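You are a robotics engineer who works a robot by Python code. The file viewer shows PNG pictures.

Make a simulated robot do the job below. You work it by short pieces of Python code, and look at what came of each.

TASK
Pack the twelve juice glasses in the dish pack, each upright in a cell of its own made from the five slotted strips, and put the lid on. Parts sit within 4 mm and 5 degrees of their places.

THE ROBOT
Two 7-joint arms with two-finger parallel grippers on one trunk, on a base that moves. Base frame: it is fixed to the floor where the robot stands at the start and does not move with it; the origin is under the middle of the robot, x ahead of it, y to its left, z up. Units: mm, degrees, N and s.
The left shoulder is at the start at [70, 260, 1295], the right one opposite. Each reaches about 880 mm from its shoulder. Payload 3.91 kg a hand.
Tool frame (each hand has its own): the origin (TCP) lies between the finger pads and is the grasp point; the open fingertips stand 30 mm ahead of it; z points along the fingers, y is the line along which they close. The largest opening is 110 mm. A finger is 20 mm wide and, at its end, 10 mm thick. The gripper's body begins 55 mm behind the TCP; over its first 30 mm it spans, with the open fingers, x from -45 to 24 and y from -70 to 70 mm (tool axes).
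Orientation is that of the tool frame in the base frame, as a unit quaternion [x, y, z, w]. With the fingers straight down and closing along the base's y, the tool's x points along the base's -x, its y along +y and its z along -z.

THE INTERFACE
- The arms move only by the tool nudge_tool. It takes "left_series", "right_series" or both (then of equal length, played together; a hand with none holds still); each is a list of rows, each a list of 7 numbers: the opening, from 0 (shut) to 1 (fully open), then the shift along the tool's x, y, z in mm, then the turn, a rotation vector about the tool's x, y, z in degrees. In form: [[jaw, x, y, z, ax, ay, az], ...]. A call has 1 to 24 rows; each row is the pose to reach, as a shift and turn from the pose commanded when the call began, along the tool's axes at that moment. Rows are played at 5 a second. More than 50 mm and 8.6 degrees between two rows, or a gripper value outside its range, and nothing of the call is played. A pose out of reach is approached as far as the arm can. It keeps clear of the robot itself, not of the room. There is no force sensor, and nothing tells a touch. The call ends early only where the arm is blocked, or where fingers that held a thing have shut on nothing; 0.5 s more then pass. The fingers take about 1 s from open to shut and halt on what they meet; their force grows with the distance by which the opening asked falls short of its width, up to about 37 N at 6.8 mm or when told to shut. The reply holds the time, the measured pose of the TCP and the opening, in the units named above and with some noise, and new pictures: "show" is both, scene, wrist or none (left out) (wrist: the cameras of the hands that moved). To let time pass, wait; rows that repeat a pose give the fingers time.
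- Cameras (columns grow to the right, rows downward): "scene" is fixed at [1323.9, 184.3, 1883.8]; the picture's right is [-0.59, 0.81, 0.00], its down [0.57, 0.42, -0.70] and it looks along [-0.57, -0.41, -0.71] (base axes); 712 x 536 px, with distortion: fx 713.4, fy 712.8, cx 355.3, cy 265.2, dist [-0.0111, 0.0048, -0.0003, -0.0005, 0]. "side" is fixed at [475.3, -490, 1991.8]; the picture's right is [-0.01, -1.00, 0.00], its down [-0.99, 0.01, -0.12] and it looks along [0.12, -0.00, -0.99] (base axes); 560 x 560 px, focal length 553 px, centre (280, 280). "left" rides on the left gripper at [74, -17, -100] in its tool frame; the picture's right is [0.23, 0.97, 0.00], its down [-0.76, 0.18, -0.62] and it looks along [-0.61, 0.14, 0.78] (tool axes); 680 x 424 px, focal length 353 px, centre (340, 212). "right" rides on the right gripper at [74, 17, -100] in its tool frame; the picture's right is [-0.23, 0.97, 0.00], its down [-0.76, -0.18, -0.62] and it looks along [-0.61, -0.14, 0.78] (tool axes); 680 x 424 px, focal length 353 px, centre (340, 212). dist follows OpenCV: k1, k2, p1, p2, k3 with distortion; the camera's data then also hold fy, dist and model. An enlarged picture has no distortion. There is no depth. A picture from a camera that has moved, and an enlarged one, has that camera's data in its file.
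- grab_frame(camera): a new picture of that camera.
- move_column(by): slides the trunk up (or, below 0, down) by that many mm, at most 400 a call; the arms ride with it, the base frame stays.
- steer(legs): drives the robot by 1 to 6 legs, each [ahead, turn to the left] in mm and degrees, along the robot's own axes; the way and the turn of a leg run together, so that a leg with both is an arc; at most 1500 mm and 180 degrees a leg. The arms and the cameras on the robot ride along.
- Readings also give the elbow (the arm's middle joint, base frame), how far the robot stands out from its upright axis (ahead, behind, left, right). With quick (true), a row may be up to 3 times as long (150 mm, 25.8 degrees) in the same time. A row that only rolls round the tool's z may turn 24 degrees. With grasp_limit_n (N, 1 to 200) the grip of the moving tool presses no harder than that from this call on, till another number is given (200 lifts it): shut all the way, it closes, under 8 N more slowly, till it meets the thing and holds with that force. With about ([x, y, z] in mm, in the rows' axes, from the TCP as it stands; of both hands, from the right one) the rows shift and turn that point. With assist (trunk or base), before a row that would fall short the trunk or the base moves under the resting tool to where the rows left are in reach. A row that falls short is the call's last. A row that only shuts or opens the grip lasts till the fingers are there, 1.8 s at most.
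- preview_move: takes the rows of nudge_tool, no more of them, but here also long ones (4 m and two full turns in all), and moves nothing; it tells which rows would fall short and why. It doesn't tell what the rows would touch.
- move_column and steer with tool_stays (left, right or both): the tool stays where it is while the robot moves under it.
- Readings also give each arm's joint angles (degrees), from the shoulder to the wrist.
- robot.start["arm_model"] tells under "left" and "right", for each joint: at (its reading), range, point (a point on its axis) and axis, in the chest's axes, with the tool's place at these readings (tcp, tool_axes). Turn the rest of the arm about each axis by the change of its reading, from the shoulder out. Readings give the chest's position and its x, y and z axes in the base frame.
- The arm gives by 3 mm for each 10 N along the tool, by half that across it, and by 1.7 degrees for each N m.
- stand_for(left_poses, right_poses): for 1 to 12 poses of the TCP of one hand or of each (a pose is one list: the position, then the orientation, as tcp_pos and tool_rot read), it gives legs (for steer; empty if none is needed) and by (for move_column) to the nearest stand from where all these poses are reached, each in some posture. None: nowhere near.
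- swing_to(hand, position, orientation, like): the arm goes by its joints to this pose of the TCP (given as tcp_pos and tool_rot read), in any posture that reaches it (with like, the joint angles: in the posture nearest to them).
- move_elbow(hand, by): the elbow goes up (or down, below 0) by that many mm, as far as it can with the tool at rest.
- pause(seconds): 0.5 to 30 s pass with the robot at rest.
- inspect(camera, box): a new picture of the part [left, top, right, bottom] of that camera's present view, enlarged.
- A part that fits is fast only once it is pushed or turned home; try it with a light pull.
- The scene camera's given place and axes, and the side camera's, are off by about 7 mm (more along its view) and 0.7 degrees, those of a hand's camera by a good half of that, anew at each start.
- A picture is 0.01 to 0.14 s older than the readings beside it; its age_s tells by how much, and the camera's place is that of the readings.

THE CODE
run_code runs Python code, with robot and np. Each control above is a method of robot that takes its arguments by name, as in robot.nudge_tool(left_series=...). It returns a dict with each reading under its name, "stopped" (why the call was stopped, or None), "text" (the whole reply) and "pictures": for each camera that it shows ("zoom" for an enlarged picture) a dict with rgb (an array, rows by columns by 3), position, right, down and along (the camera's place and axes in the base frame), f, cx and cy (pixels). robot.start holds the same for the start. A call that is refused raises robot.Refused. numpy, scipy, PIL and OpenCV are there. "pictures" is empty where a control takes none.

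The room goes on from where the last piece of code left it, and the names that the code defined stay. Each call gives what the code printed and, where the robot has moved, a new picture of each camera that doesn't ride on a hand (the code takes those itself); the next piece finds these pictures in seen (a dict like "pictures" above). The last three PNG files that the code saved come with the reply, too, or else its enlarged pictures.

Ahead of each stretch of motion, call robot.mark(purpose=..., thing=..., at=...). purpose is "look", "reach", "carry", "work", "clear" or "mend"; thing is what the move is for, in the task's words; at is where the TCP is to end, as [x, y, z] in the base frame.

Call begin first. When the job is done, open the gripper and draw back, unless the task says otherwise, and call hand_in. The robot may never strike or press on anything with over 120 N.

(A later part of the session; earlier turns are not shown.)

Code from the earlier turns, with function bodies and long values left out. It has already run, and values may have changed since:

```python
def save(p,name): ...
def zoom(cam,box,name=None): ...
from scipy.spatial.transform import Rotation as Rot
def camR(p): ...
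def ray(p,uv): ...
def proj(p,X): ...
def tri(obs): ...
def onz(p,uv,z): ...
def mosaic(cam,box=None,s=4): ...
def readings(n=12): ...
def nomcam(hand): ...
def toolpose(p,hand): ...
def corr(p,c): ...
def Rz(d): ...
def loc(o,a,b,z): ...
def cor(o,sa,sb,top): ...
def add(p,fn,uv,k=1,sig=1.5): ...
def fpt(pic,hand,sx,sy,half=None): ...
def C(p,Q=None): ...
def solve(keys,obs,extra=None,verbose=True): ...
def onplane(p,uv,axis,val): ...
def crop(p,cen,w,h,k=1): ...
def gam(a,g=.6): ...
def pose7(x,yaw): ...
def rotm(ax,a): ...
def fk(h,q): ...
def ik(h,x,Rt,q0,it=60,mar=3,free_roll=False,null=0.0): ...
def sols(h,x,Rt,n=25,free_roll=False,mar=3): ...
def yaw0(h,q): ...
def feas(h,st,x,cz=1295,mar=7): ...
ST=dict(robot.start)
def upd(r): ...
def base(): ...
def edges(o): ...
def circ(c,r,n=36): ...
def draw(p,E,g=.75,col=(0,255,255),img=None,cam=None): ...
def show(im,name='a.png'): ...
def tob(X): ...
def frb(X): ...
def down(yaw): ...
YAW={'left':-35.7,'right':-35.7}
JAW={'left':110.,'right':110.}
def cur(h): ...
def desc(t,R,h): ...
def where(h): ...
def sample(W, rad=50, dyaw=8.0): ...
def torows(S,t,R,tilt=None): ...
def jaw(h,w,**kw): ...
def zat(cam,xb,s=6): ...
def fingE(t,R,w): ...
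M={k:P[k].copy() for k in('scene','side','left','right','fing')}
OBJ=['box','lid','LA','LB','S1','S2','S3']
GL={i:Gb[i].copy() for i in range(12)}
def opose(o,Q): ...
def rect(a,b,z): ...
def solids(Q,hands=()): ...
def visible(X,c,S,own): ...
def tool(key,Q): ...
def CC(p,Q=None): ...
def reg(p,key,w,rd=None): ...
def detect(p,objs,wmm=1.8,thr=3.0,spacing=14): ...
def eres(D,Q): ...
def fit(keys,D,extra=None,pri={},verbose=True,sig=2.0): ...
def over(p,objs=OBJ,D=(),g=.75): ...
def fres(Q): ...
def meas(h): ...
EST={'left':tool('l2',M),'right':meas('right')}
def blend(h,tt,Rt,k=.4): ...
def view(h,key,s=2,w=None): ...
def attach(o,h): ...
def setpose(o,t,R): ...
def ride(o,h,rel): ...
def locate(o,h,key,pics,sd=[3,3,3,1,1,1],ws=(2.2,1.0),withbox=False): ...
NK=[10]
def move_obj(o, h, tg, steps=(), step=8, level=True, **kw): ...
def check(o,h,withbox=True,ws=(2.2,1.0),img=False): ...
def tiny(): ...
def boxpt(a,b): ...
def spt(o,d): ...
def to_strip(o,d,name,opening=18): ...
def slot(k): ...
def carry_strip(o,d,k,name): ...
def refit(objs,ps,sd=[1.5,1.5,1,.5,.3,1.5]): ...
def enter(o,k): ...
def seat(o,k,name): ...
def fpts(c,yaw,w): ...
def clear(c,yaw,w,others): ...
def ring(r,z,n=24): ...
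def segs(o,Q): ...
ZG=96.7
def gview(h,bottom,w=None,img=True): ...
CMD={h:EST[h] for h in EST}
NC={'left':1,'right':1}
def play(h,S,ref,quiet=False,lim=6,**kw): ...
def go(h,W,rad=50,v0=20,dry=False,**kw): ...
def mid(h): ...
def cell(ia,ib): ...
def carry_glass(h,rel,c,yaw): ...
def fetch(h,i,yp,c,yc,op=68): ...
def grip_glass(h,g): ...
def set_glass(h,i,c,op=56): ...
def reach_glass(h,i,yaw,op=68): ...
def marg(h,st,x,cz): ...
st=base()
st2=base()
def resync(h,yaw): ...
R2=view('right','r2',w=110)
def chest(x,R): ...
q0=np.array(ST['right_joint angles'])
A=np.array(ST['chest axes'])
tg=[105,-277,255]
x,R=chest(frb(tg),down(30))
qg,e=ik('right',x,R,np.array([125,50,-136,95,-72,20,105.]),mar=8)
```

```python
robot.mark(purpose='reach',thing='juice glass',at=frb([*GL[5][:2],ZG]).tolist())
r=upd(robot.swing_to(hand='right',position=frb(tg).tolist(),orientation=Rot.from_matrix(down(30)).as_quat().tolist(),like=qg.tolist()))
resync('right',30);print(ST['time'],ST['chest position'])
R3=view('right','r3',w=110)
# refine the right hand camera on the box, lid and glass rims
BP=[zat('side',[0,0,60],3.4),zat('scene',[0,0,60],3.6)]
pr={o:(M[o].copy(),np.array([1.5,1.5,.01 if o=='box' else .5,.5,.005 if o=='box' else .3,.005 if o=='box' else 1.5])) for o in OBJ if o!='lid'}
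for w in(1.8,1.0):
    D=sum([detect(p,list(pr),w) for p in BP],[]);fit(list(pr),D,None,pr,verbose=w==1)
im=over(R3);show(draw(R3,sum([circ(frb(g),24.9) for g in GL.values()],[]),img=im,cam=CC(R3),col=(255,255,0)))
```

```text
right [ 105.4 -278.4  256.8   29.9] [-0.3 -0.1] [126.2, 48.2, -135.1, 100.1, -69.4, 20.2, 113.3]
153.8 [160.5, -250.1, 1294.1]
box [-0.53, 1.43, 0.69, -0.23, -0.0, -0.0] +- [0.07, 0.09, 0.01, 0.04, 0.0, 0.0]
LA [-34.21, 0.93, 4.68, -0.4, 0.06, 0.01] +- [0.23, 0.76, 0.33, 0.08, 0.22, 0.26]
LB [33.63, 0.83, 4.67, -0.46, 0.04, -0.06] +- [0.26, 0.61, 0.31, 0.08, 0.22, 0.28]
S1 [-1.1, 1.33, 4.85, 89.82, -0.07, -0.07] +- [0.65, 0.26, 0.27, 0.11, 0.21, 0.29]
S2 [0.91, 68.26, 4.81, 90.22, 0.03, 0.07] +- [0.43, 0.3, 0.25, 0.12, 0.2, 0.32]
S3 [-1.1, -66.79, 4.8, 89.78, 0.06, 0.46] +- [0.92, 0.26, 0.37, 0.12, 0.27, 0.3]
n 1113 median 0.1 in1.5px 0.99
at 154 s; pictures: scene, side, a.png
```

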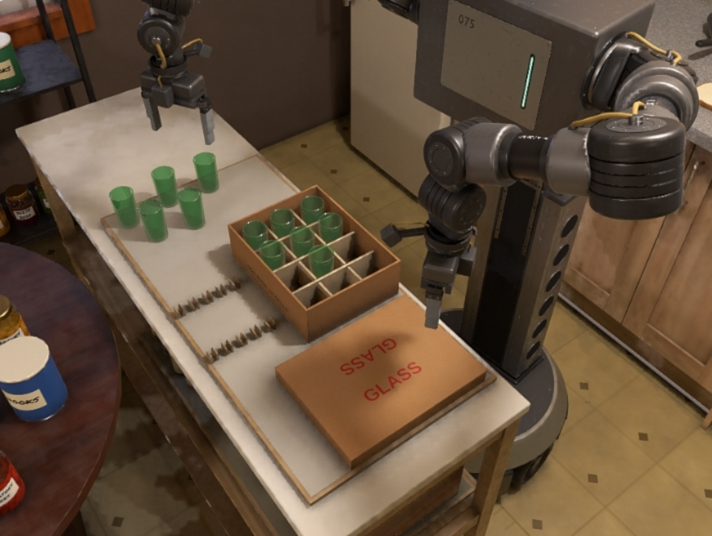

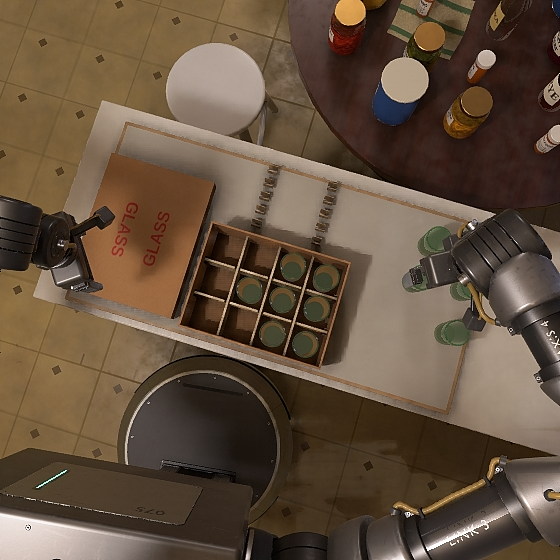

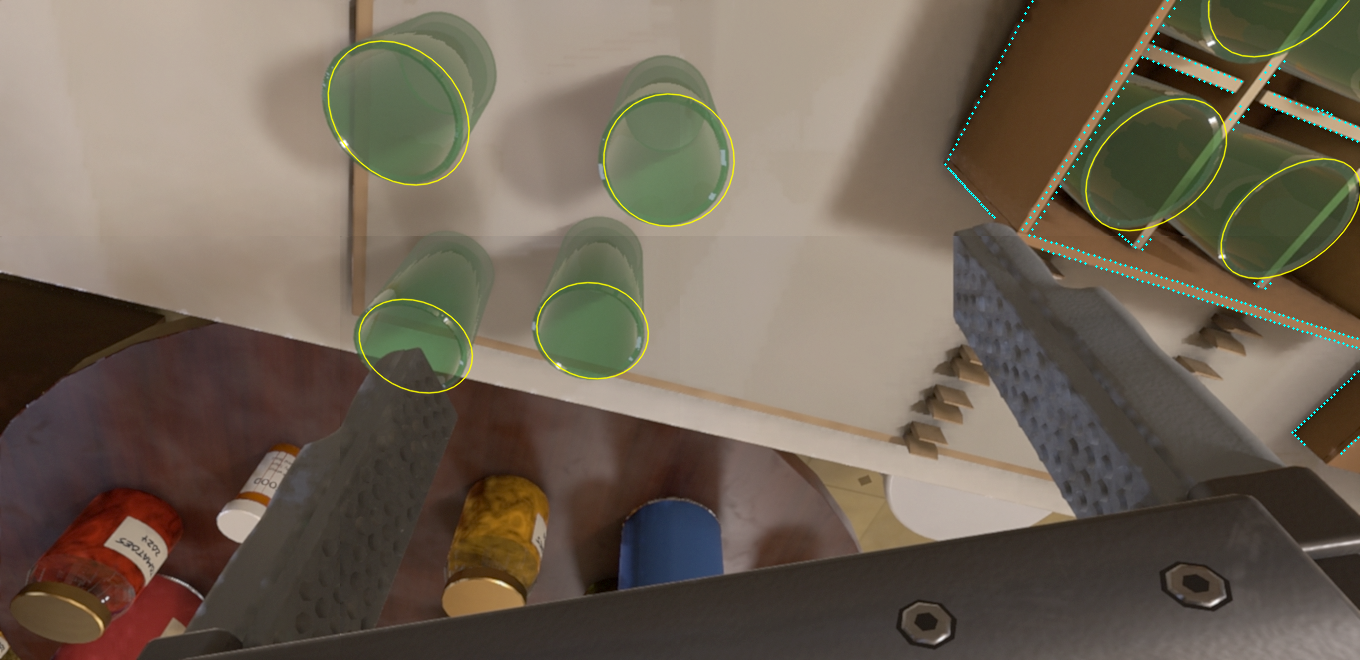

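```python
c=cell(1,2);fetch('right',5,35,c,45)
```

```text
glass 5 clearance 26.8 1.4
right [ 116.9 -278.    95.2   34.8] tilt [0.4 0.1] err [-0.9  0.1 -1.5] vs cmd [-0.9  0.1 -1.5] w 68.7 t 155.7
 glass [ 118.  -279.8    0.5   -0.     0.     0. ] tool [ 116.5 -278.2   95.1   34.9] d [-0.4 -0.2 -0.1] n 73 ok 1.0
width 48.7
right [ 65.  101.9 125.2  45.2] tilt [ 0.3 -0. ] err [-1.4  0.4 -1.8] vs cmd [-1.4  0.4 -1.8] w 48.7 t 161.9
 glass [ 65.2 101.9  30.9  -0.   -0.1  -0.2] tool [ 64.7 102.1 124.4  45.2] d [-0.3  0.2 -0.8] n 66 ok 0.94
 cell [ 66.7 101.9]
at 162 s; pictures: scene, side, a.png
```

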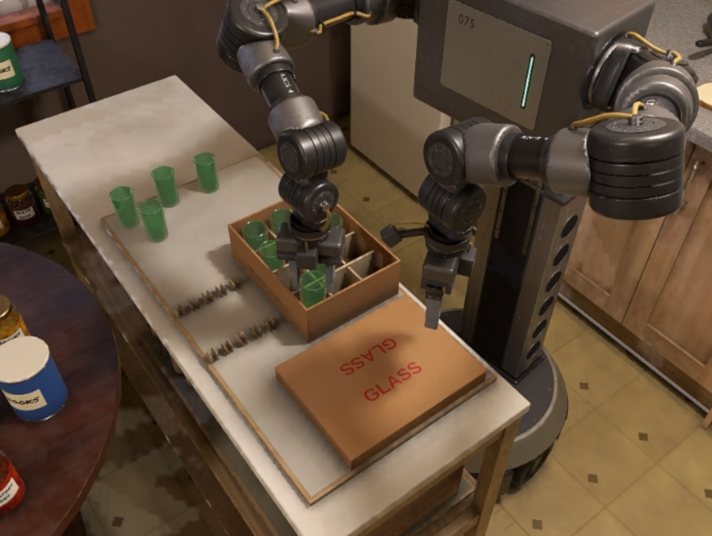

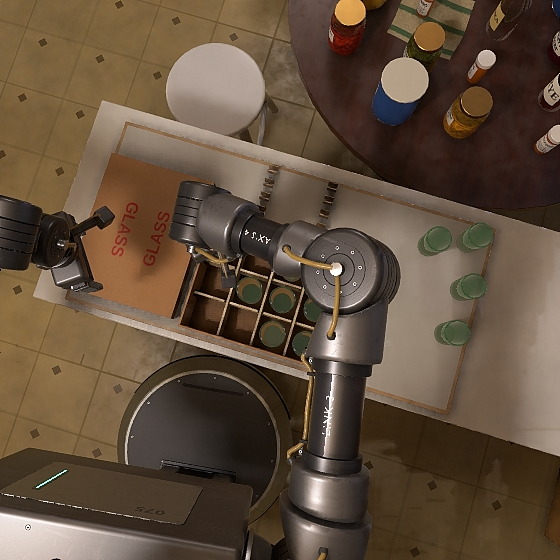

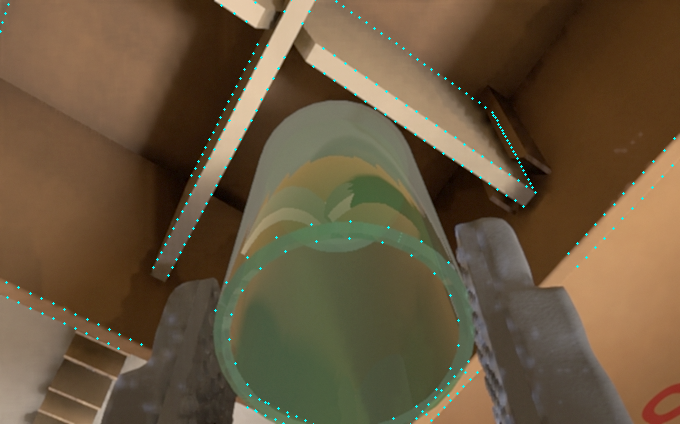

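```python
set_glass('right',5,c,54)
for i in(2,3,6,8):GL[i][1]-=1.2
c=cell(0,2);fetch('right',2,110,c,115);set_glass('right',2,c)
c=cell(-1,2);fetch('right',3,125,c,135)
```

```text
right [ 66.4 102.2  98.1  45.1] tilt [0.  0.1] err [0.8 0.1 0.6] vs cmd [-0.4  0.5 -1.4] w 48.7 t 163.0
width 53.9
 placed 5 [0.3 0.2]
glass 2 clearance 45.6 5.0
right [ 199.6 -289.7   96.3  110. ] tilt [-0.4  0. ] err [-0.   1.5 -0.4] vs cmd [-0.   1.5 -0.4] w 66.8 t 167.7
 glass [ 199.4 -289.5    0.5   -0.    -0.    -0. ] tool [ 199.6 -289.7   96.5  110. ] d [ 0.  -0.   0.2] n 74 ok 1.0
width 47.7
right [ -1.3 102.8 127.  114.7] tilt [-0.2  0.1] err [-1.3 -0.6  0. ] vs cmd [-1.3 -0.6  0. ] w 47.7 t 174.9
 glass [ -1.3 103.2  31.4   0.    0.    0.1] tool [ -1.1 102.9 126.7 114.7] d [ 0.1  0.1 -0.4] n 67 ok 0.97
 cell [ -0.1 103.6]
right [ -0.7 103.3  99.8 115.2] tilt [-0.2  0. ] err [-0.3  0.1  0.5] vs cmd [-1.3 -0.3  0.1] w 47.7 t 175.9
width 55.6
 placed 2 [-0.7 -0. ]
glass 3 clearance 33.5 1.4
right [ 230.5 -366.1   95.2  125. ] tilt [-0.   0.1] err [ 0.8 -0.1 -1.5] vs cmd [ 0.8 -0.1 -1.5] w 67.6 t 181.6
 glass [ 230.  -366.     0.6   -0.    -0.    -0. ] tool [ 230.4 -366.1   95.3  125. ] d [-0.  -0.   0.1] n 70 ok 1.0
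width 48.6
right [  74.7 -122.3  214.8  130.3] tilt [-0.2 -0.2] err [ 0.9 -2.7 -1.2] vs cmd [ 0.9 -2.7 -1.2] w 48.6 t 186.7
right [-66.5 102.  126.6 135.3] tilt [ 0.2 -0.1] err [ 0.   0.  -0.4] vs cmd [ 0.   0.  -0.4] w 48.6 t 189.6
 glass [-67.2 103.   32.1  -0.   -0.1   0.1] tool [-66.5 102.2 126.9 135.3] d [-0.   0.1  0.3] n 65 ok 0.97
 cell [-66.9 102.4]
at 190 s; pictures: scene, side, a.png
```

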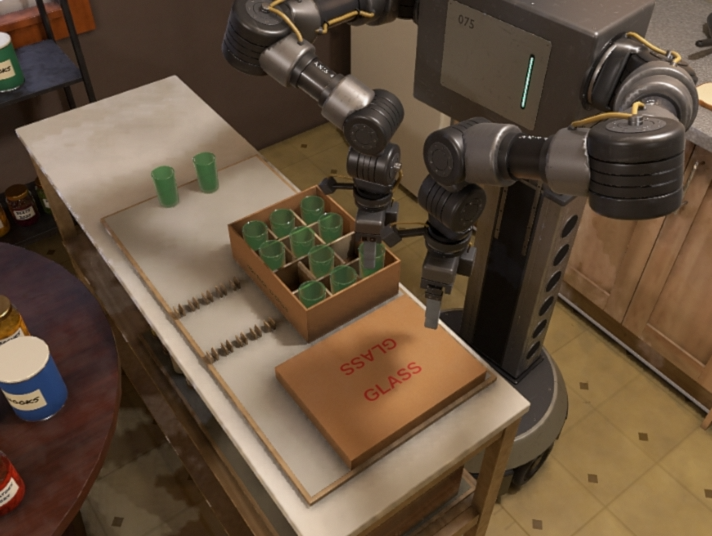

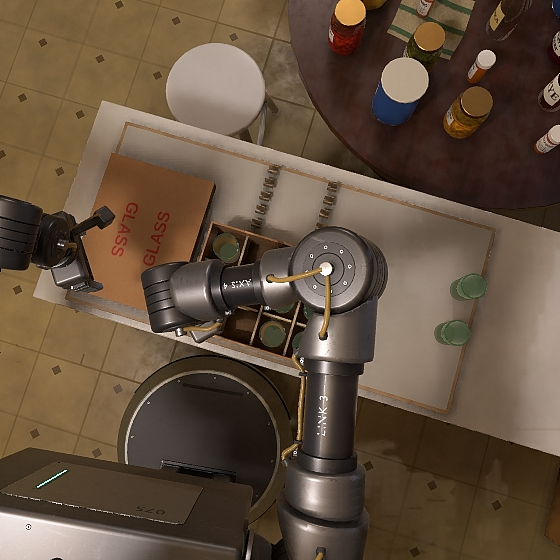

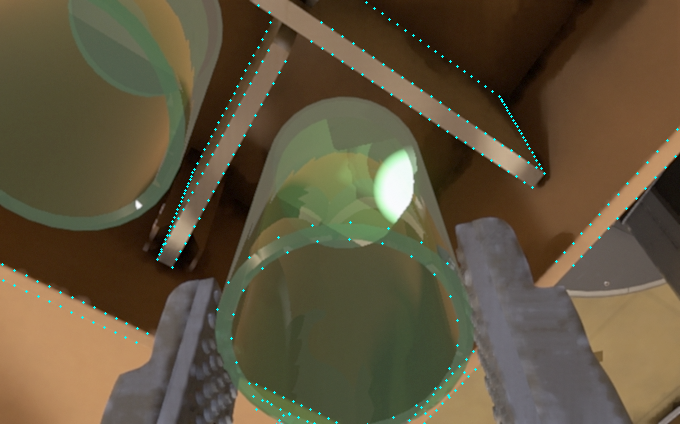

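```python
set_glass('right',3,c,54)
c=cell(-1,1);fetch('right',8,145,c,154);set_glass('right',8,c)
c=cell(1,1);fetch('right',6,153,c,154)
```

```text
right [-65.3 101.8  99.8 134.8] tilt [-0.3 -0.2] err [1.1 0.  1. ] vs cmd [1.1 0.3 1. ] w 48.6 t 190.7
width 55.2
 placed 3 [1.  0.2]
glass 8 clearance 48.3 4.3
right [  33.7 -370.5   96.6  145. ] tilt [ 0.1 -0.1] err [-0.  -0.3 -0.1] vs cmd [-0.  -0.3 -0.1] w 67.9 t 195.9
 glass [  33.8 -369.9    0.9   -0.     0.     0. ] tool [  33.8 -370.4   96.5  145. ] d [ 0.1  0.1 -0.1] n 73 ok 1.0
width 47.3
right [-68.9  35.9 124.7 153.7] tilt [-0.1  0.3] err [-0.4  0.3 -2.3] vs cmd [-0.4  0.3 -2.3] w 47.3 t 202.3
 glass [-68.7  35.9  29.2  -0.    0.    0. ] tool [-68.7  35.6 125.5 153.8] d [ 0.2 -0.2  0.8] n 66 ok 0.91
 cell [-68.7  35.6]
right [-68.6  34.6 101.  154.3] tilt [ 0.  -0.1] err [ 0.1 -0.9  0.7] vs cmd [ 0.2 -0.9 -0.4] w 47.3 t 203.4
width 56.3
 placed 8 [ 0.1 -0.8]
glass 6 clearance 199.5 5.1
right [ 129.9 -376.4   96.   153.3] tilt [-0.   0.2] err [ 0.3  2.  -0.7] vs cmd [ 0.3  2.  -0.7] w 66.3 t 208.2
 glass [ 129.9 -378.1    0.6    0.    -0.     0. ] tool [ 129.7 -376.4   96.2  153.3] d [-0.1  0.   0.2] n 75 ok 0.99
width 49.4
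right [ 66.3  34.6 126.7 153.8] tilt [-0.1 -0.1] err [-1.  -0.7 -0.3] vs cmd [-1.  -0.7 -0.3] w 49.4 t 214.4
 glass [66.1 35.5 31.7  0.  -0.1  0.1] tool [ 66.1  35.5 126.8 153.8] d [-0.2  0.9  0.1] n 66 ok 0.82
 cell [67.9 35.1]
at 214 s; pictures: scene, side, a.png
```

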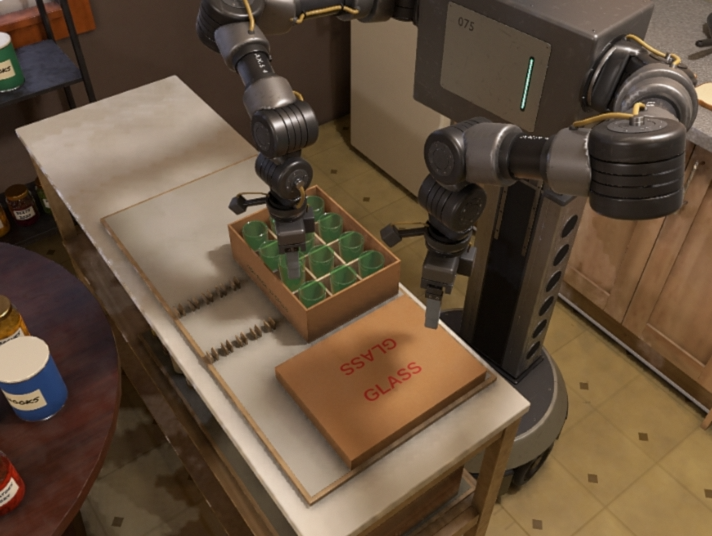

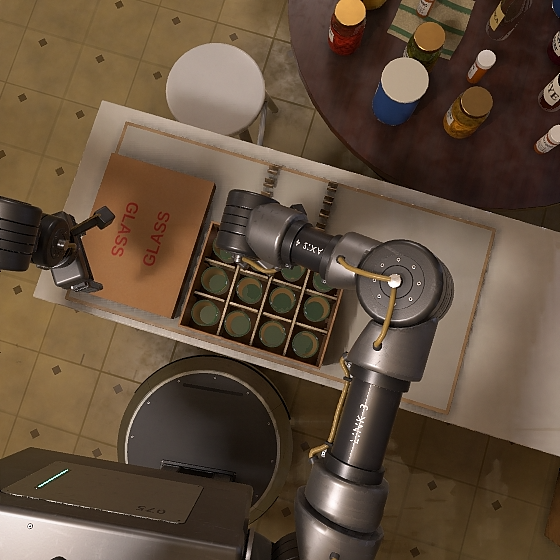

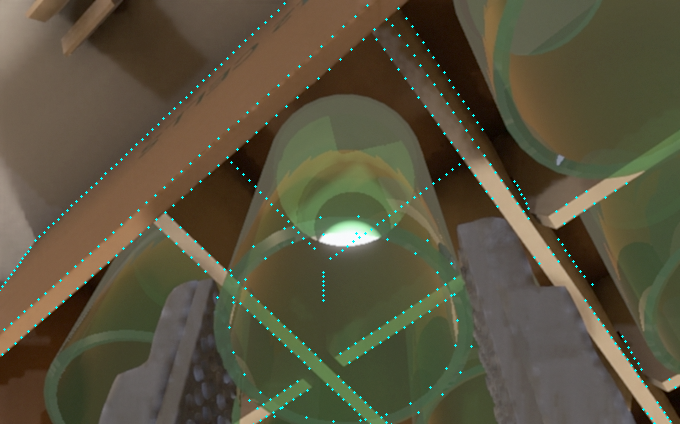

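```python
set_glass('right',6,c)
def lidgrip(sg):
    v=M['lid'];A,B,_=M['lidd'];k=25/np.sqrt(2);return v[:2]+(Rz(v[3])@np.array([sg*(A/2-k),-sg*(B/2-k),0]))[:2]
st=base();HD=17.5;print(lidgrip(1),lidgrip(-1))
pk=st[:2]+(Rz(st[2]-HD)@np.r_[lidgrip(1)-st[:2],0])[:2]
robot.mark(purpose='reach',thing='lid',at=frb([*lidgrip(1),39]).tolist())
s,_=desc(*CMD['right'],'right');W=[[s[0],s[1],162,s[3],56,32],[*pk,160,135+st[2]-HD,92,20]]
t=go('right',W,rad=30,v0=15,dry=True);assert 'every row' in t,t
go('right',W,rad=30,v0=15)
r=upd(robot.steer(legs=[[0,float(HD-st[2])]]));st2=base();print(st2)
for h in('left','right'):resync(h,YAW[h]+st2[2]-st[2])
BP=[zat('side',[0,0,60],3.4),zat('scene',[0,0,60],3.4)]
show(np.hstack([draw(p,sum([circ(frb(g),24.9) for g in GL.values()],[]),cam=CC(p),col=(255,255,0))[:536] for p in BP]))
```

```text
right [ 68.6  36.5  99.5 154.3] tilt [0.3 0.5] err [1.3 1.3 0.4] vs cmd [0.2 1.6 0.2] w 49.4 t 215.5
width 56.4
 placed 6 [0.7 1.5]
[176.6 187.5] [-78.5 375.1]
right [184.8  72.1 161.3 124.6] tilt [-0.2 -0.2] err [-0.   0.1  1.3] vs cmd [-0.   0.1  1.3] w 92.3 t 218.2
[-453.9   85.5   17.2]
left [-86.4 382.6 200.  136.3] [-0.   0.1] [110.2, 25.3, -113.5, 123.0, -68.0, 7.5, -55.6]
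right [177.4 184.  161.3 134.9] [-0.  -0.1] [98.4, 0.2, -116.6, 57.3, -71.8, 21.4, 30.7]
at 220 s; pictures: scene, side, a.png
```

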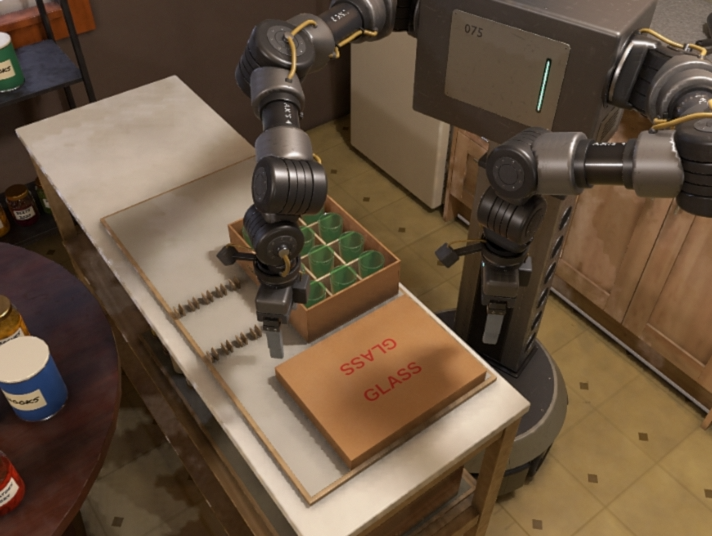

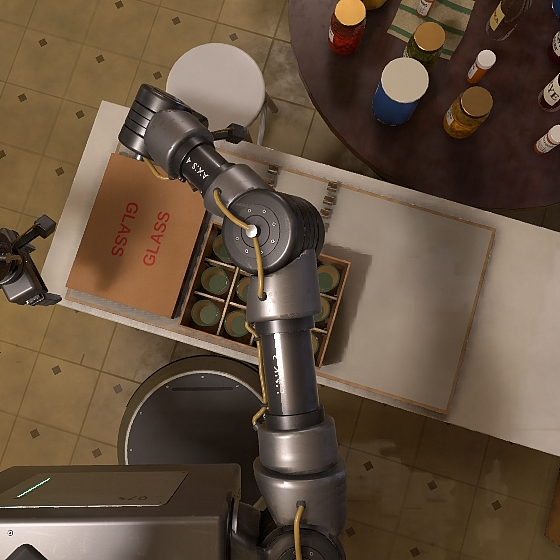

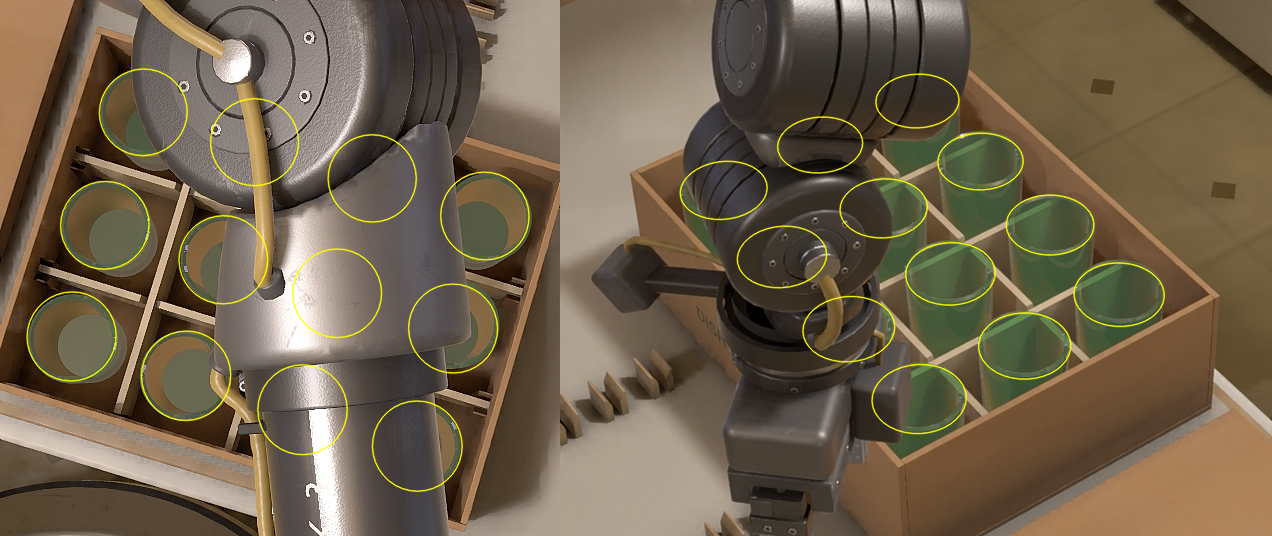

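```python
HS=('left','right')
LP=[zat('side',[49,281,30],3.2),zat('scene',[49,281,30],2.8)]
pr={'lid':(M['lid'].copy(),np.array([2,2,.1,.5,.01,.01]))}
for w in(1.8,1):fit(['lid'],sum([detect(p,['lid'],w) for p in LP],[]),None,pr,verbose=w==1)
def play2(T,J,ref=None,dry=False,**kw):
    # T[h]: list of (t,R); J: list of openings
    ref=ref or CMD;rows={}
    for h in HS:
        t,R=ref[h];rows[h+'_series']=[[j/110,*map(float,R.T@(tt-t)),*map(float,np.degrees(Rot.from_matrix(R.T@Rt).as_rotvec()))] for (tt,Rt),j in zip(T[h],J)]
    tx=robot.preview_move(**rows)['text']
    if dry:return tx
    assert 'every row' in tx,tx
    r=upd(robot.nudge_tool(**rows,**kw))
    for h in HS:
        l=rows[h+'_series'][-1];tc,Rc=CMD[h];tc=tc+Rc@l[1:4];Rc=Rc@Rot.from_rotvec(np.radians(l[4:])).as_matrix();JAW[h]=J[-1]
        tm,Rm=meas(h);EST[h]=(tm,Rm);NC[h]+=1;k=max(.2,1/NC[h]);dc=tob(tm)-tob(tc)
        CMD[h]=(tc+k*(tm-tc),Rc@Rot.from_rotvec(k*Rot.from_matrix(Rc.T@Rm).as_rotvec()).as_matrix())
        s,tl=desc(tm,Rm,h);YAW[h]=s[3];print(h,s,'tilt',tl,'err',s[:3]-tob(T[h][-1][0]),'vs cmd',dc,'w',ST[h+'_gripper_width'],'t',ST['time'])
    if r['stopped']:print(r['text']);raise RuntimeError('stopped')
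gp={'left':lidgrip(-1),'right':lidgrip(1)};yl=135+M['lid'][3]
zs={'left':[186,160,130,102,80,63,51,43,39.5],'right':[151,133,112,92,75,61,50,43,39.5]};T={}
for h in HS:
    s,_=desc(*CMD[h],h);T[h]=[(frb([*(s[:2]+(gp[h]-s[:2])*min(1,(i+1)/3)),z]),down(s[3]+(yl-s[3])*min(1,(i+1)/3))) for i,z in enumerate(zs[h])]
robot.mark(purpose='reach',thing='lid',at=frb([*gp['right'],39.5]).tolist())
play2(T,[92]*9)
hp={h:dict(robot.grab_frame(camera=h)['pictures'][h],cam=h) for h in HS};show(np.hstack([gam(hp[h]['rgb'],.75) for h in HS]))
p=zat('scene',[0,0,60],3.4);show(draw(p,sum([circ(frb(g),24.9) for g in GL.values()],[]),cam=CC(p),col=(255,255,0)),'b.png')
```

```text
lid [49.07, 281.31, 0.68, -0.04, 0.0, 0.0] +- [0.13, 0.1, 0.09, 0.06, 0.01, 0.01]
n 295 median 0.25 in1.5px 0.99
left [-78.3 375.8  40.5 135.3] tilt [-0.1  0.2] err [0.2 0.7 1. ] vs cmd [0.2 0.7 1. ] w 91.3 t 222.3
right [176.7 188.7  40.  135. ] tilt [-0.1 -0.1] err [0.1 1.2 0.5] vs cmd [0.1 1.2 0.5] w 92.3 t 222.3
at 222 s; pictures: scene, side, a.png, b.png
```

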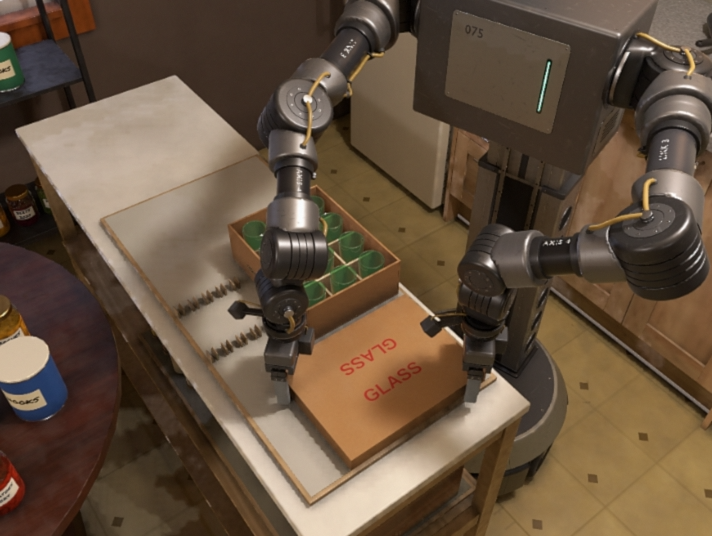

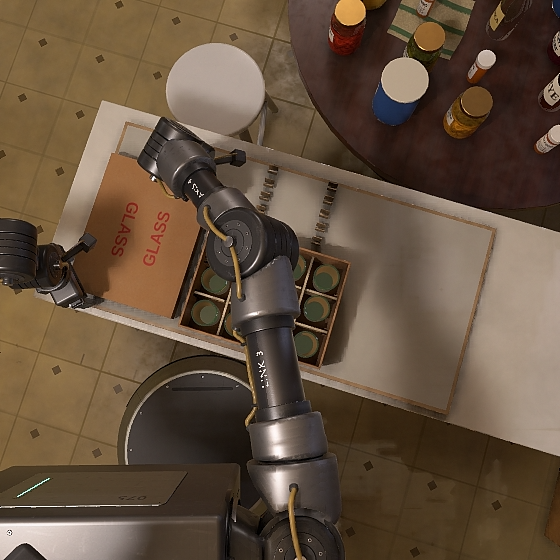

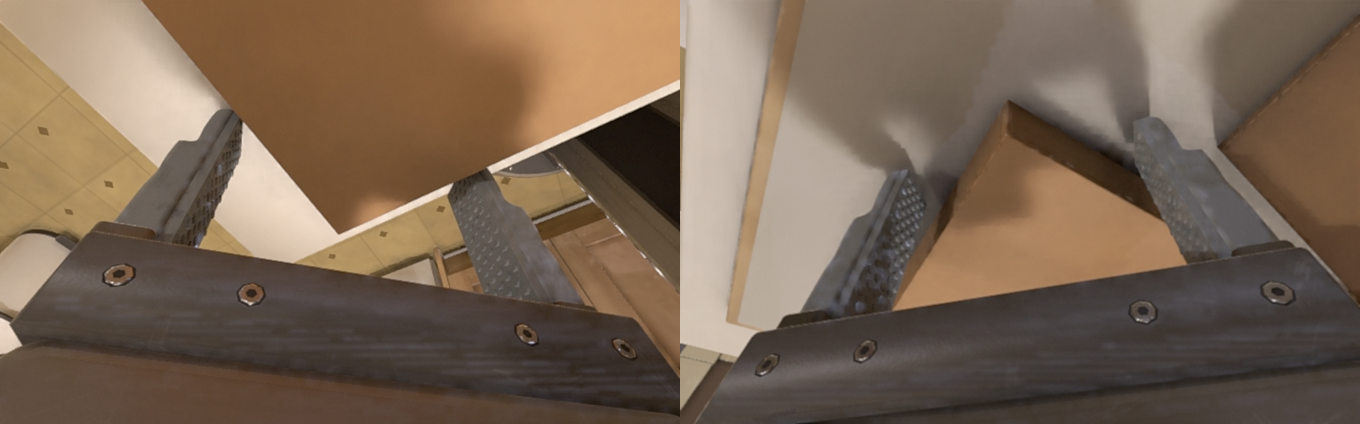

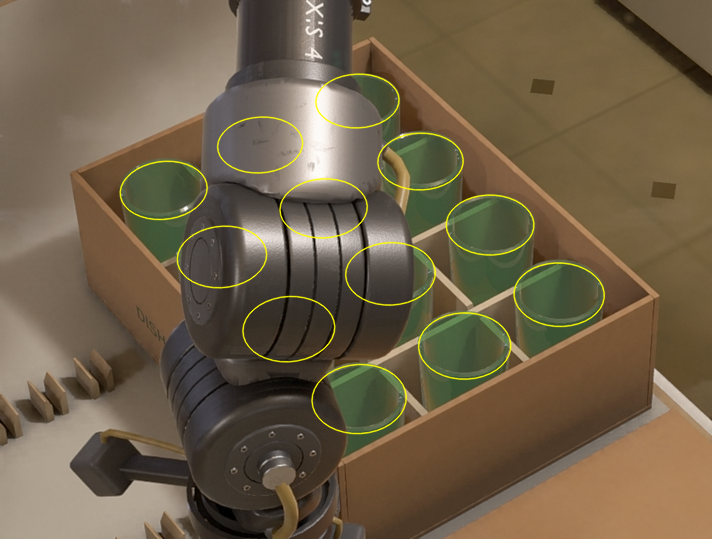

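```python
r=upd(robot.nudge_tool(left_series=[[62/110,0,0,0,0,0,0]],right_series=[[62/110,0,0,0,0,0,0]],grasp_limit_n=16))
for h in HS:
    JAW[h]=62;EST[h]=meas(h);print(h,desc(*EST[h],h),ST[h+'_gripper_width'])
def lidcheck(ws=(3,1.8,1),sd=[4,4,4,1.5,1.5,1.5],withbox=False,objs=['lid','box']):
    ks=[];ps=[]
    for h in HS:NK[0]+=1;k='k%d'%NK[0];ks.append(k);ps.append(view(h,k))
    c=M['lid'][:3]+[0,0,10];fx=[zat('side',c,2.9),zat('scene',c,2.8)]
    for z in fx:z['hands']=ks
    pr={'lid':(M['lid'].copy(),np.array(sd,float))};keys=['lid']+ks
    if withbox:pr['box']=(M['box'].copy(),np.array([1,1,.01,.3,.005,.005]));keys.append('box')
    for w in ws:fit(keys,sum([detect(p,objs,w,spacing=9) for p in ps+fx],[]),None,pr,verbose=w==ws[-1])
    for h,k in zip(HS,ks):EST[h]=tool(k,M)
    show(np.hstack([over(p,objs)[:536] for p in fx]));return ps,fx
ps,fx=lidcheck()
```

```text
left (array([-80.9, 377.6,  40. , 134.7]), array([-0.2, -0.1])) 63.5
right (array([179.4, 185.1,  38.6, 134.6]), array([-0. ,  0.5])) 63.7
lid [48.76, 281.09, 0.81, 0.28, 0.04, 0.06] +- [0.14, 0.11, 0.2, 0.05, 0.1, 0.1]
k58 [-0.83, -0.62, 0.33, 0.0, 0.02, -0.02] +- [0.34, 0.26, 0.41, 0.08, 0.08, 0.07]
k59 [-0.89, 0.71, 1.33, -0.02, 0.05, -0.02] +- [0.2, 0.1, 0.33, 0.07, 0.08, 0.07]
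n 656 median 0.33 in1.5px 0.96
at 225 s; pictures: scene, side, a.png
```

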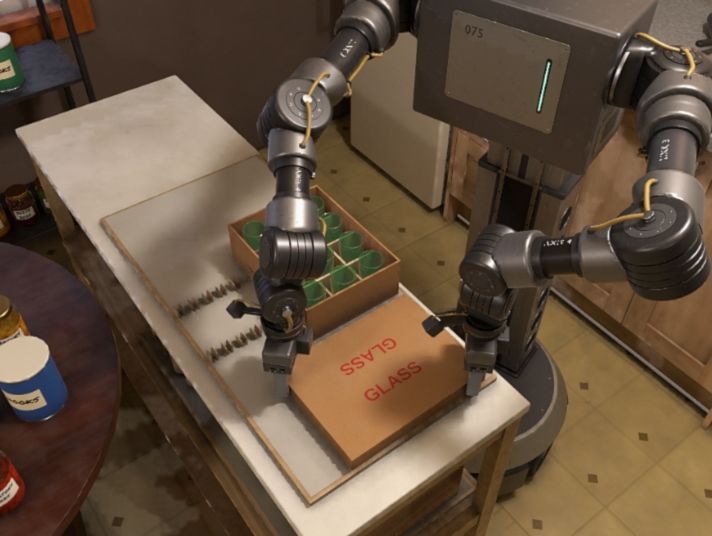

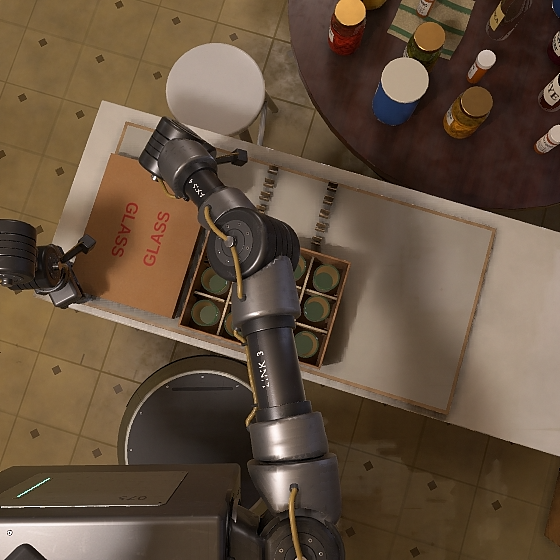

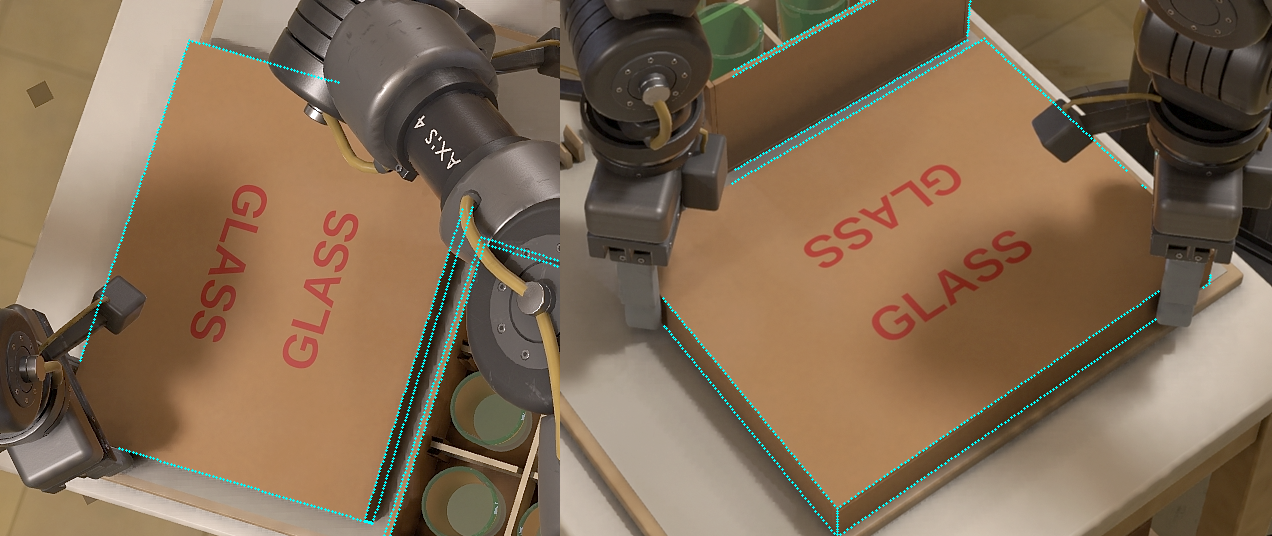

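```python
def play2(T,J,dry=False,**kw):
    rows={}
    for h in HS:
        t,R=CMD[h];rows[h+'_series']=[[j/110,*map(float,R.T@(tt-t)),*map(float,np.degrees(Rot.from_matrix(R.T@Rt).as_rotvec()))] for (tt,Rt),j in zip(T[h],J)]
    tx=robot.preview_move(**rows)['text']
    if dry:return tx
    assert 'every row' in tx,tx
    r=upd(robot.nudge_tool(**rows,**kw))
    for h in HS:
        CMD[h]=T[h][-1];JAW[h]=J[-1];EST[h]=meas(h);s,tl=desc(*EST[h],h);YAW[h]=s[3]
        print(h,s,'tilt',tl,'vs cmd',s[:3]-tob(CMD[h][0]),'w',ST[h+'_gripper_width'],'t',ST['time'])
    if r['stopped']:print(r['text']);raise RuntimeError('stopped')
def move_lid(poses,squeeze=0,dry=False,**kw):
    t0,R0=opose('lid',M);T={h:[] for h in HS}
    for g in poses:
        g=np.r_[g,0,0][:6];t1,R1=opose('x',{'x':g})
        for h in HS:
            t,R=CMD[h];l=R0.T@(t-t0);l[:2]-=squeeze*np.sign(l[:2])/np.sqrt(2);T[h].append((t1+R1@l,R1@R0.T@R))
    if dry:return play2(T,[JAW['left']]*len(poses),dry=True)
    play2(T,[JAW['left']]*len(poses),**kw);M['lid']=g.astype(float)
robot.mark(purpose='carry',thing='lid',at=frb([*boxpt(-94,-128),104]).tolist())
v=M['lid'].copy()
move_lid([(v[0],v[1],z,v[3]) for z in(4,10,17)],squeeze=.8)
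ps,fx=lidcheck();v=M['lid'].copy()
assert v[2]>13 and np.abs(v[4:]).max()<1.2
move_lid([(v[0],v[1],z,v[3]) for z in(27,45,67,89,105,114,117)])
ps,fx=lidcheck()
```

```text
left [-80.8 377.2  54.8 134.9] tilt [-0.2 -0.4] vs cmd [-2.9  2.2 -1.2] w 63.5 t 225.7
right [179.7 186.6  55.7 134.6] tilt [0.  0.6] vs cmd [ 3.6 -2.  -0.4] w 63.9 t 225.7
lid [49.35, 280.66, 16.44, 0.44, -0.27, -0.21] +- [0.14, 0.11, 0.19, 0.05, 0.1, 0.1]
k60 [-0.77, -0.94, 0.14, -0.0, 0.03, -0.03] +- [0.34, 0.26, 0.41, 0.08, 0.08, 0.07]
k61 [-0.58, -0.83, 0.88, -0.02, 0.04, 0.01] +- [0.19, 0.1, 0.34, 0.07, 0.07, 0.06]
n 637 median 0.27 in1.5px 0.95
left [-81.7 375.8 157.  135.1] tilt [-0.2 -0.8] vs cmd [-4.   1.  -0.5] w 63.4 t 227.5
right [180.4 184.5 155.7 134.7] tilt [0.  0.3] vs cmd [ 4.2 -4.  -0.1] w 63.5 t 227.5
lid [49.18, 280.09, 117.23, 0.56, 0.04, 0.1] +- [0.12, 0.1, 0.16, 0.04, 0.09, 0.08]
k62 [-0.19, -0.57, -0.13, 0.01, 0.01, 0.0] +- [0.33, 0.24, 0.39, 0.08, 0.08, 0.07]
k63 [-0.87, 0.67, 0.68, -0.01, 0.06, 0.03] +- [0.19, 0.15, 0.31, 0.07, 0.06, 0.05]
n 706 median 0.22 in1.5px 0.99
at 227 s; pictures: scene, side, a.png
```

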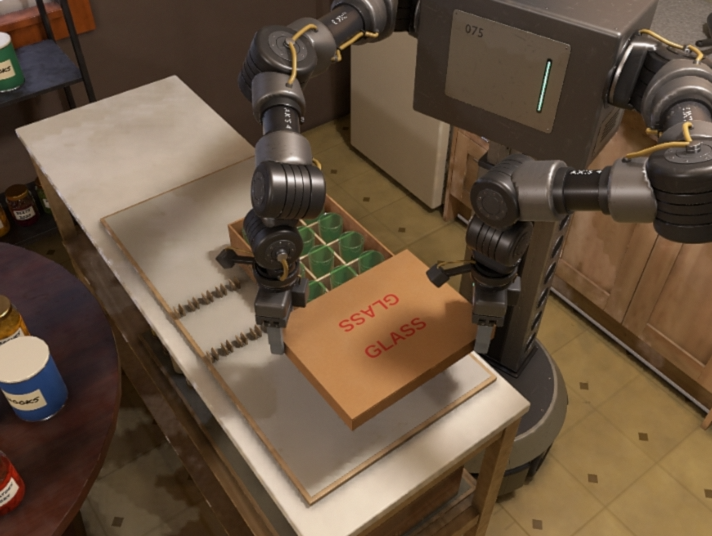

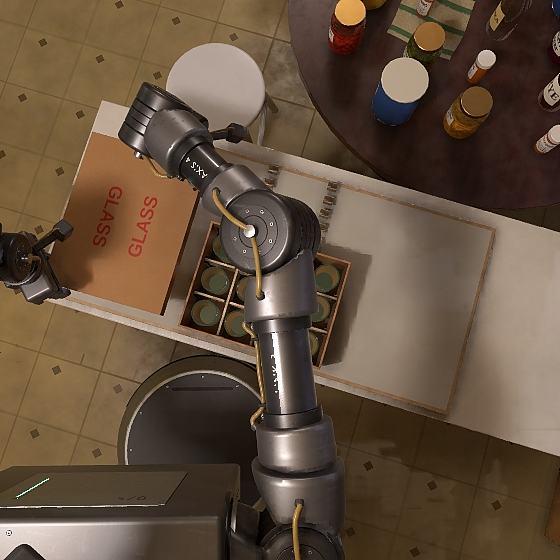

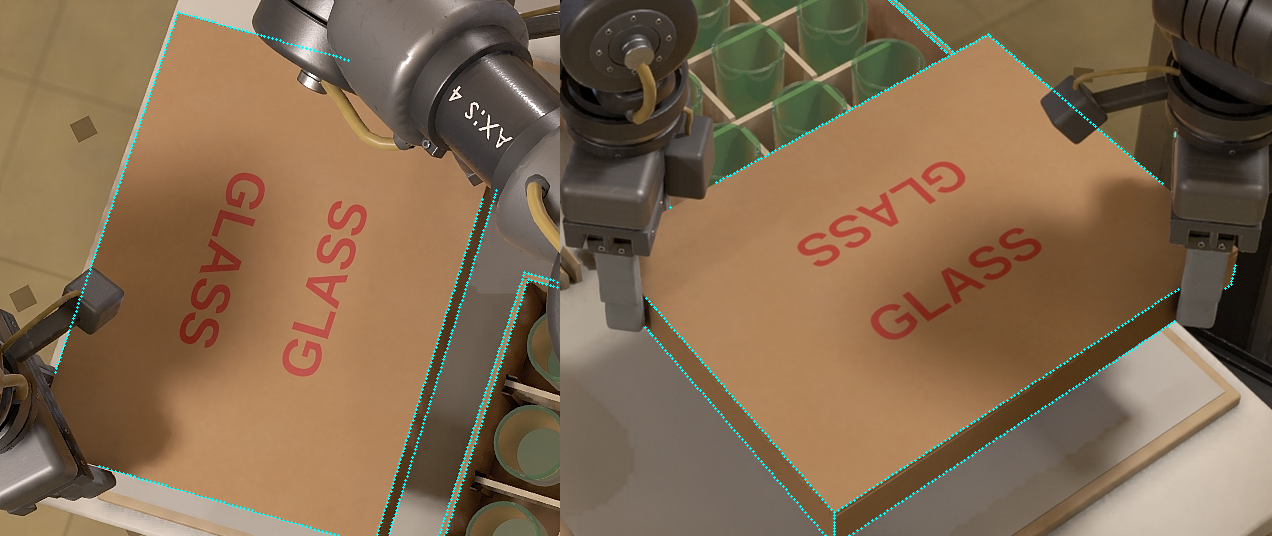

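```python
r=upd(robot.nudge_tool(left_series=[[56/110,0,0,0,0,0,0]],right_series=[[56/110,0,0,0,0,0,0]],grasp_limit_n=16))
for h in HS:JAW[h]=56;EST[h]=meas(h);print(h,desc(*EST[h],h)[0],ST[h+'_gripper_width'])
assert min(ST[h+'_gripper_width'] for h in HS)>57
E0=dict(EST);st=base()
r=upd(robot.steer(legs=[[0,float(-9-st[2])]]));st2=base();print(st2)
for h in HS:EST[h]=meas(h);YAW[h]+=st2[2]-st[2];print(h,desc(*EST[h],h),ST[h+'_gripper_width'])
d0=E0['right'][0]-E0['left'][0];d1=EST['right'][0]-EST['left'][0];an=np.degrees(np.arctan2(d1[1],d1[0])-np.arctan2(d0[1],d0[0]));print(an,np.linalg.norm(d0),np.linalg.norm(d1))
m0=(E0['right'][0]+E0['left'][0])/2;m1=(EST['right'][0]+EST['left'][0])/2;Q_=Rz(an)
for h in HS:CMD[h]=(m1+Q_@(CMD[h][0]-m0),Q_@CMD[h][1])
t,R=opose('lid',M);setpose('lid',m1+Q_@(t-m0),Q_@R)
ps,fx=lidcheck()
```

```text
left [-81.5 375.7 156.7 135.1] 63.2
right [181.  184.8 156.3 134.5] 63.4
[-455.1   86.8   -9.2]
left (array([  8.5, 179.8, 156.2, 108.8]), array([-0.1, -0.9])) 63.2
right (array([ 159.6, -106.6,  156.2,  108.1]), array([0.1, 0.5])) 63.4
-26.155181847675472 324.4913206005603 323.85065757416413
lid [84.79, 36.27, 116.75, -25.69, 0.05, 0.01] +- [0.11, 0.11, 0.15, 0.05, 0.09, 0.08]
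k64 [0.72, -0.27, -0.05, -0.01, -0.03, 0.06] +- [0.24, 0.18, 0.29, 0.07, 0.07, 0.06]
k65 [-0.39, -0.13, 0.25, 0.03, 0.01, 0.01] +- [0.16, 0.16, 0.38, 0.05, 0.06, 0.05]
n 876 median 0.33 in1.5px 0.97
at 230 s; pictures: scene, side, a.png
```

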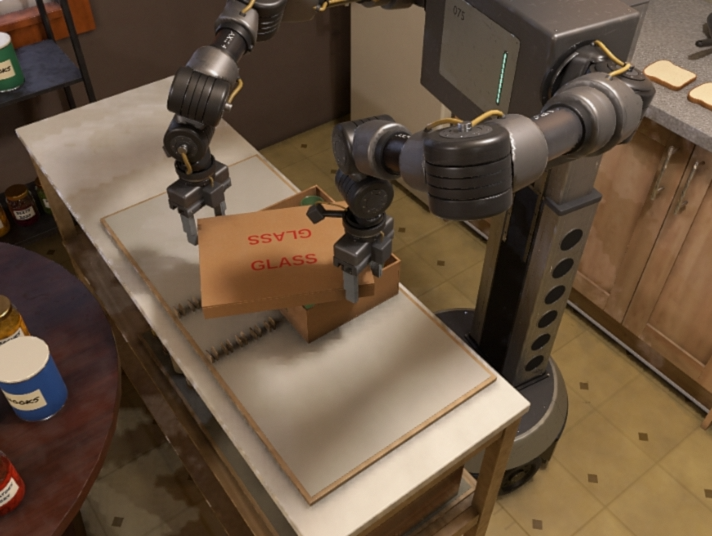

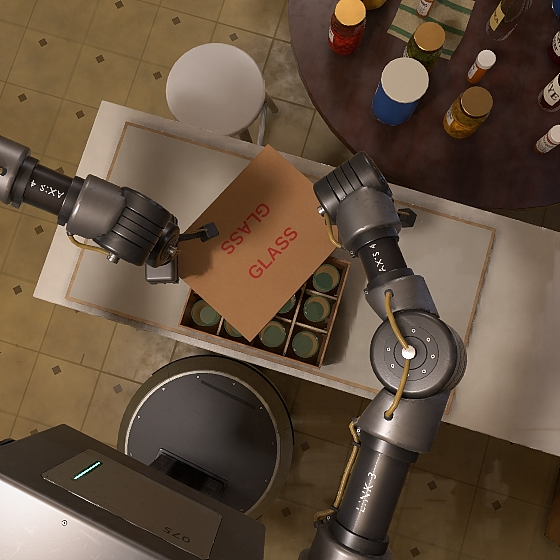

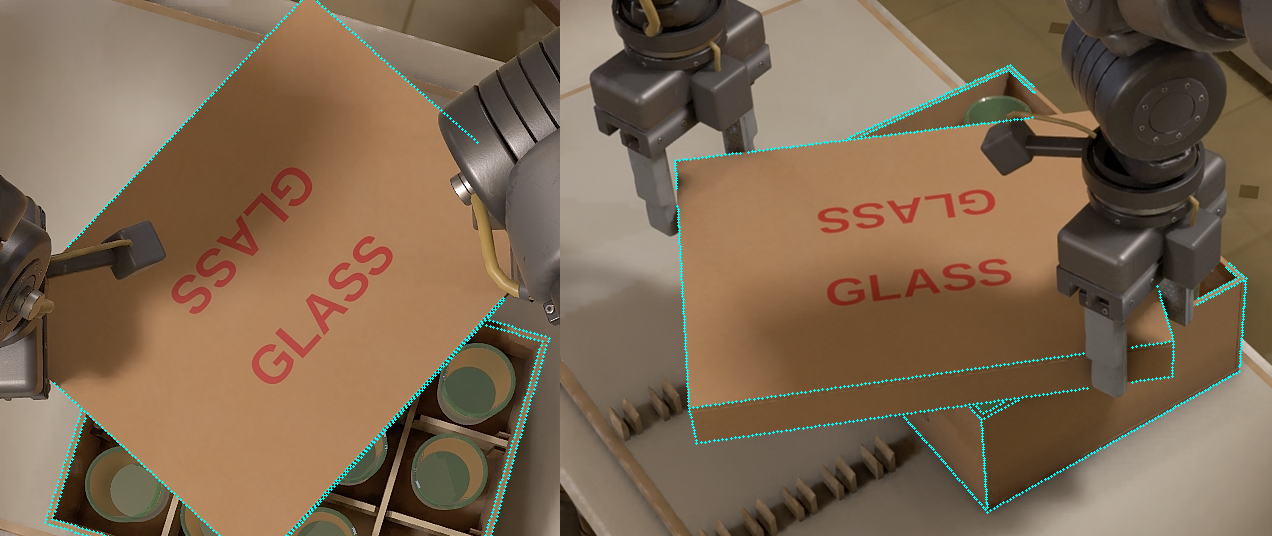

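```python
v=M['lid'].copy();b=M['box'];N=19;u=np.arange(1,N+1)/N;u=u*u*(3-2*u)
poses=[(v[0]+(b[0]-v[0])*k,v[1]+(b[1]-v[1])*k,v[2]+(101-v[2])*k**4,v[3]+(b[3]-90-v[3])*k) for k in u]
move_lid(poses)
ps,fx=lidcheck(withbox=True);show(np.hstack([over(p,['lid','box'])[::2,::2] for p in ps]),'b.png')
```

```text
left [ 99.3 134.7 141.2  44. ] tilt [-0.3 -1. ] vs cmd [ 3.8  6.1 -0.1] w 61.3 t 234.7
right [ -96.4 -126.   139.4   43.5] tilt [0.5 0.7] vs cmd [-2.6 -2.9 -0.4] w 61.1 t 234.7
lid [1.79, 4.23, 100.53, -89.91, 0.42, 0.24] +- [0.11, 0.14, 0.19, 0.05, 0.11, 0.08]
k66 [-0.44, 0.16, -0.1, 0.01, -0.01, 0.01] +- [0.26, 0.34, 0.4, 0.08, 0.08, 0.07]
k67 [0.23, 0.22, 0.05, -0.02, -0.03, -0.02] +- [0.25, 0.2, 0.44, 0.07, 0.07, 0.06]
box [-0.97, 1.14, 0.69, -0.3, -0.0, -0.0] +- [0.18, 0.21, 0.01, 0.07, 0.0, 0.0]
n 601 median 0.2 in1.5px 0.98
at 235 s; pictures: scene, side, a.png, b.png
```

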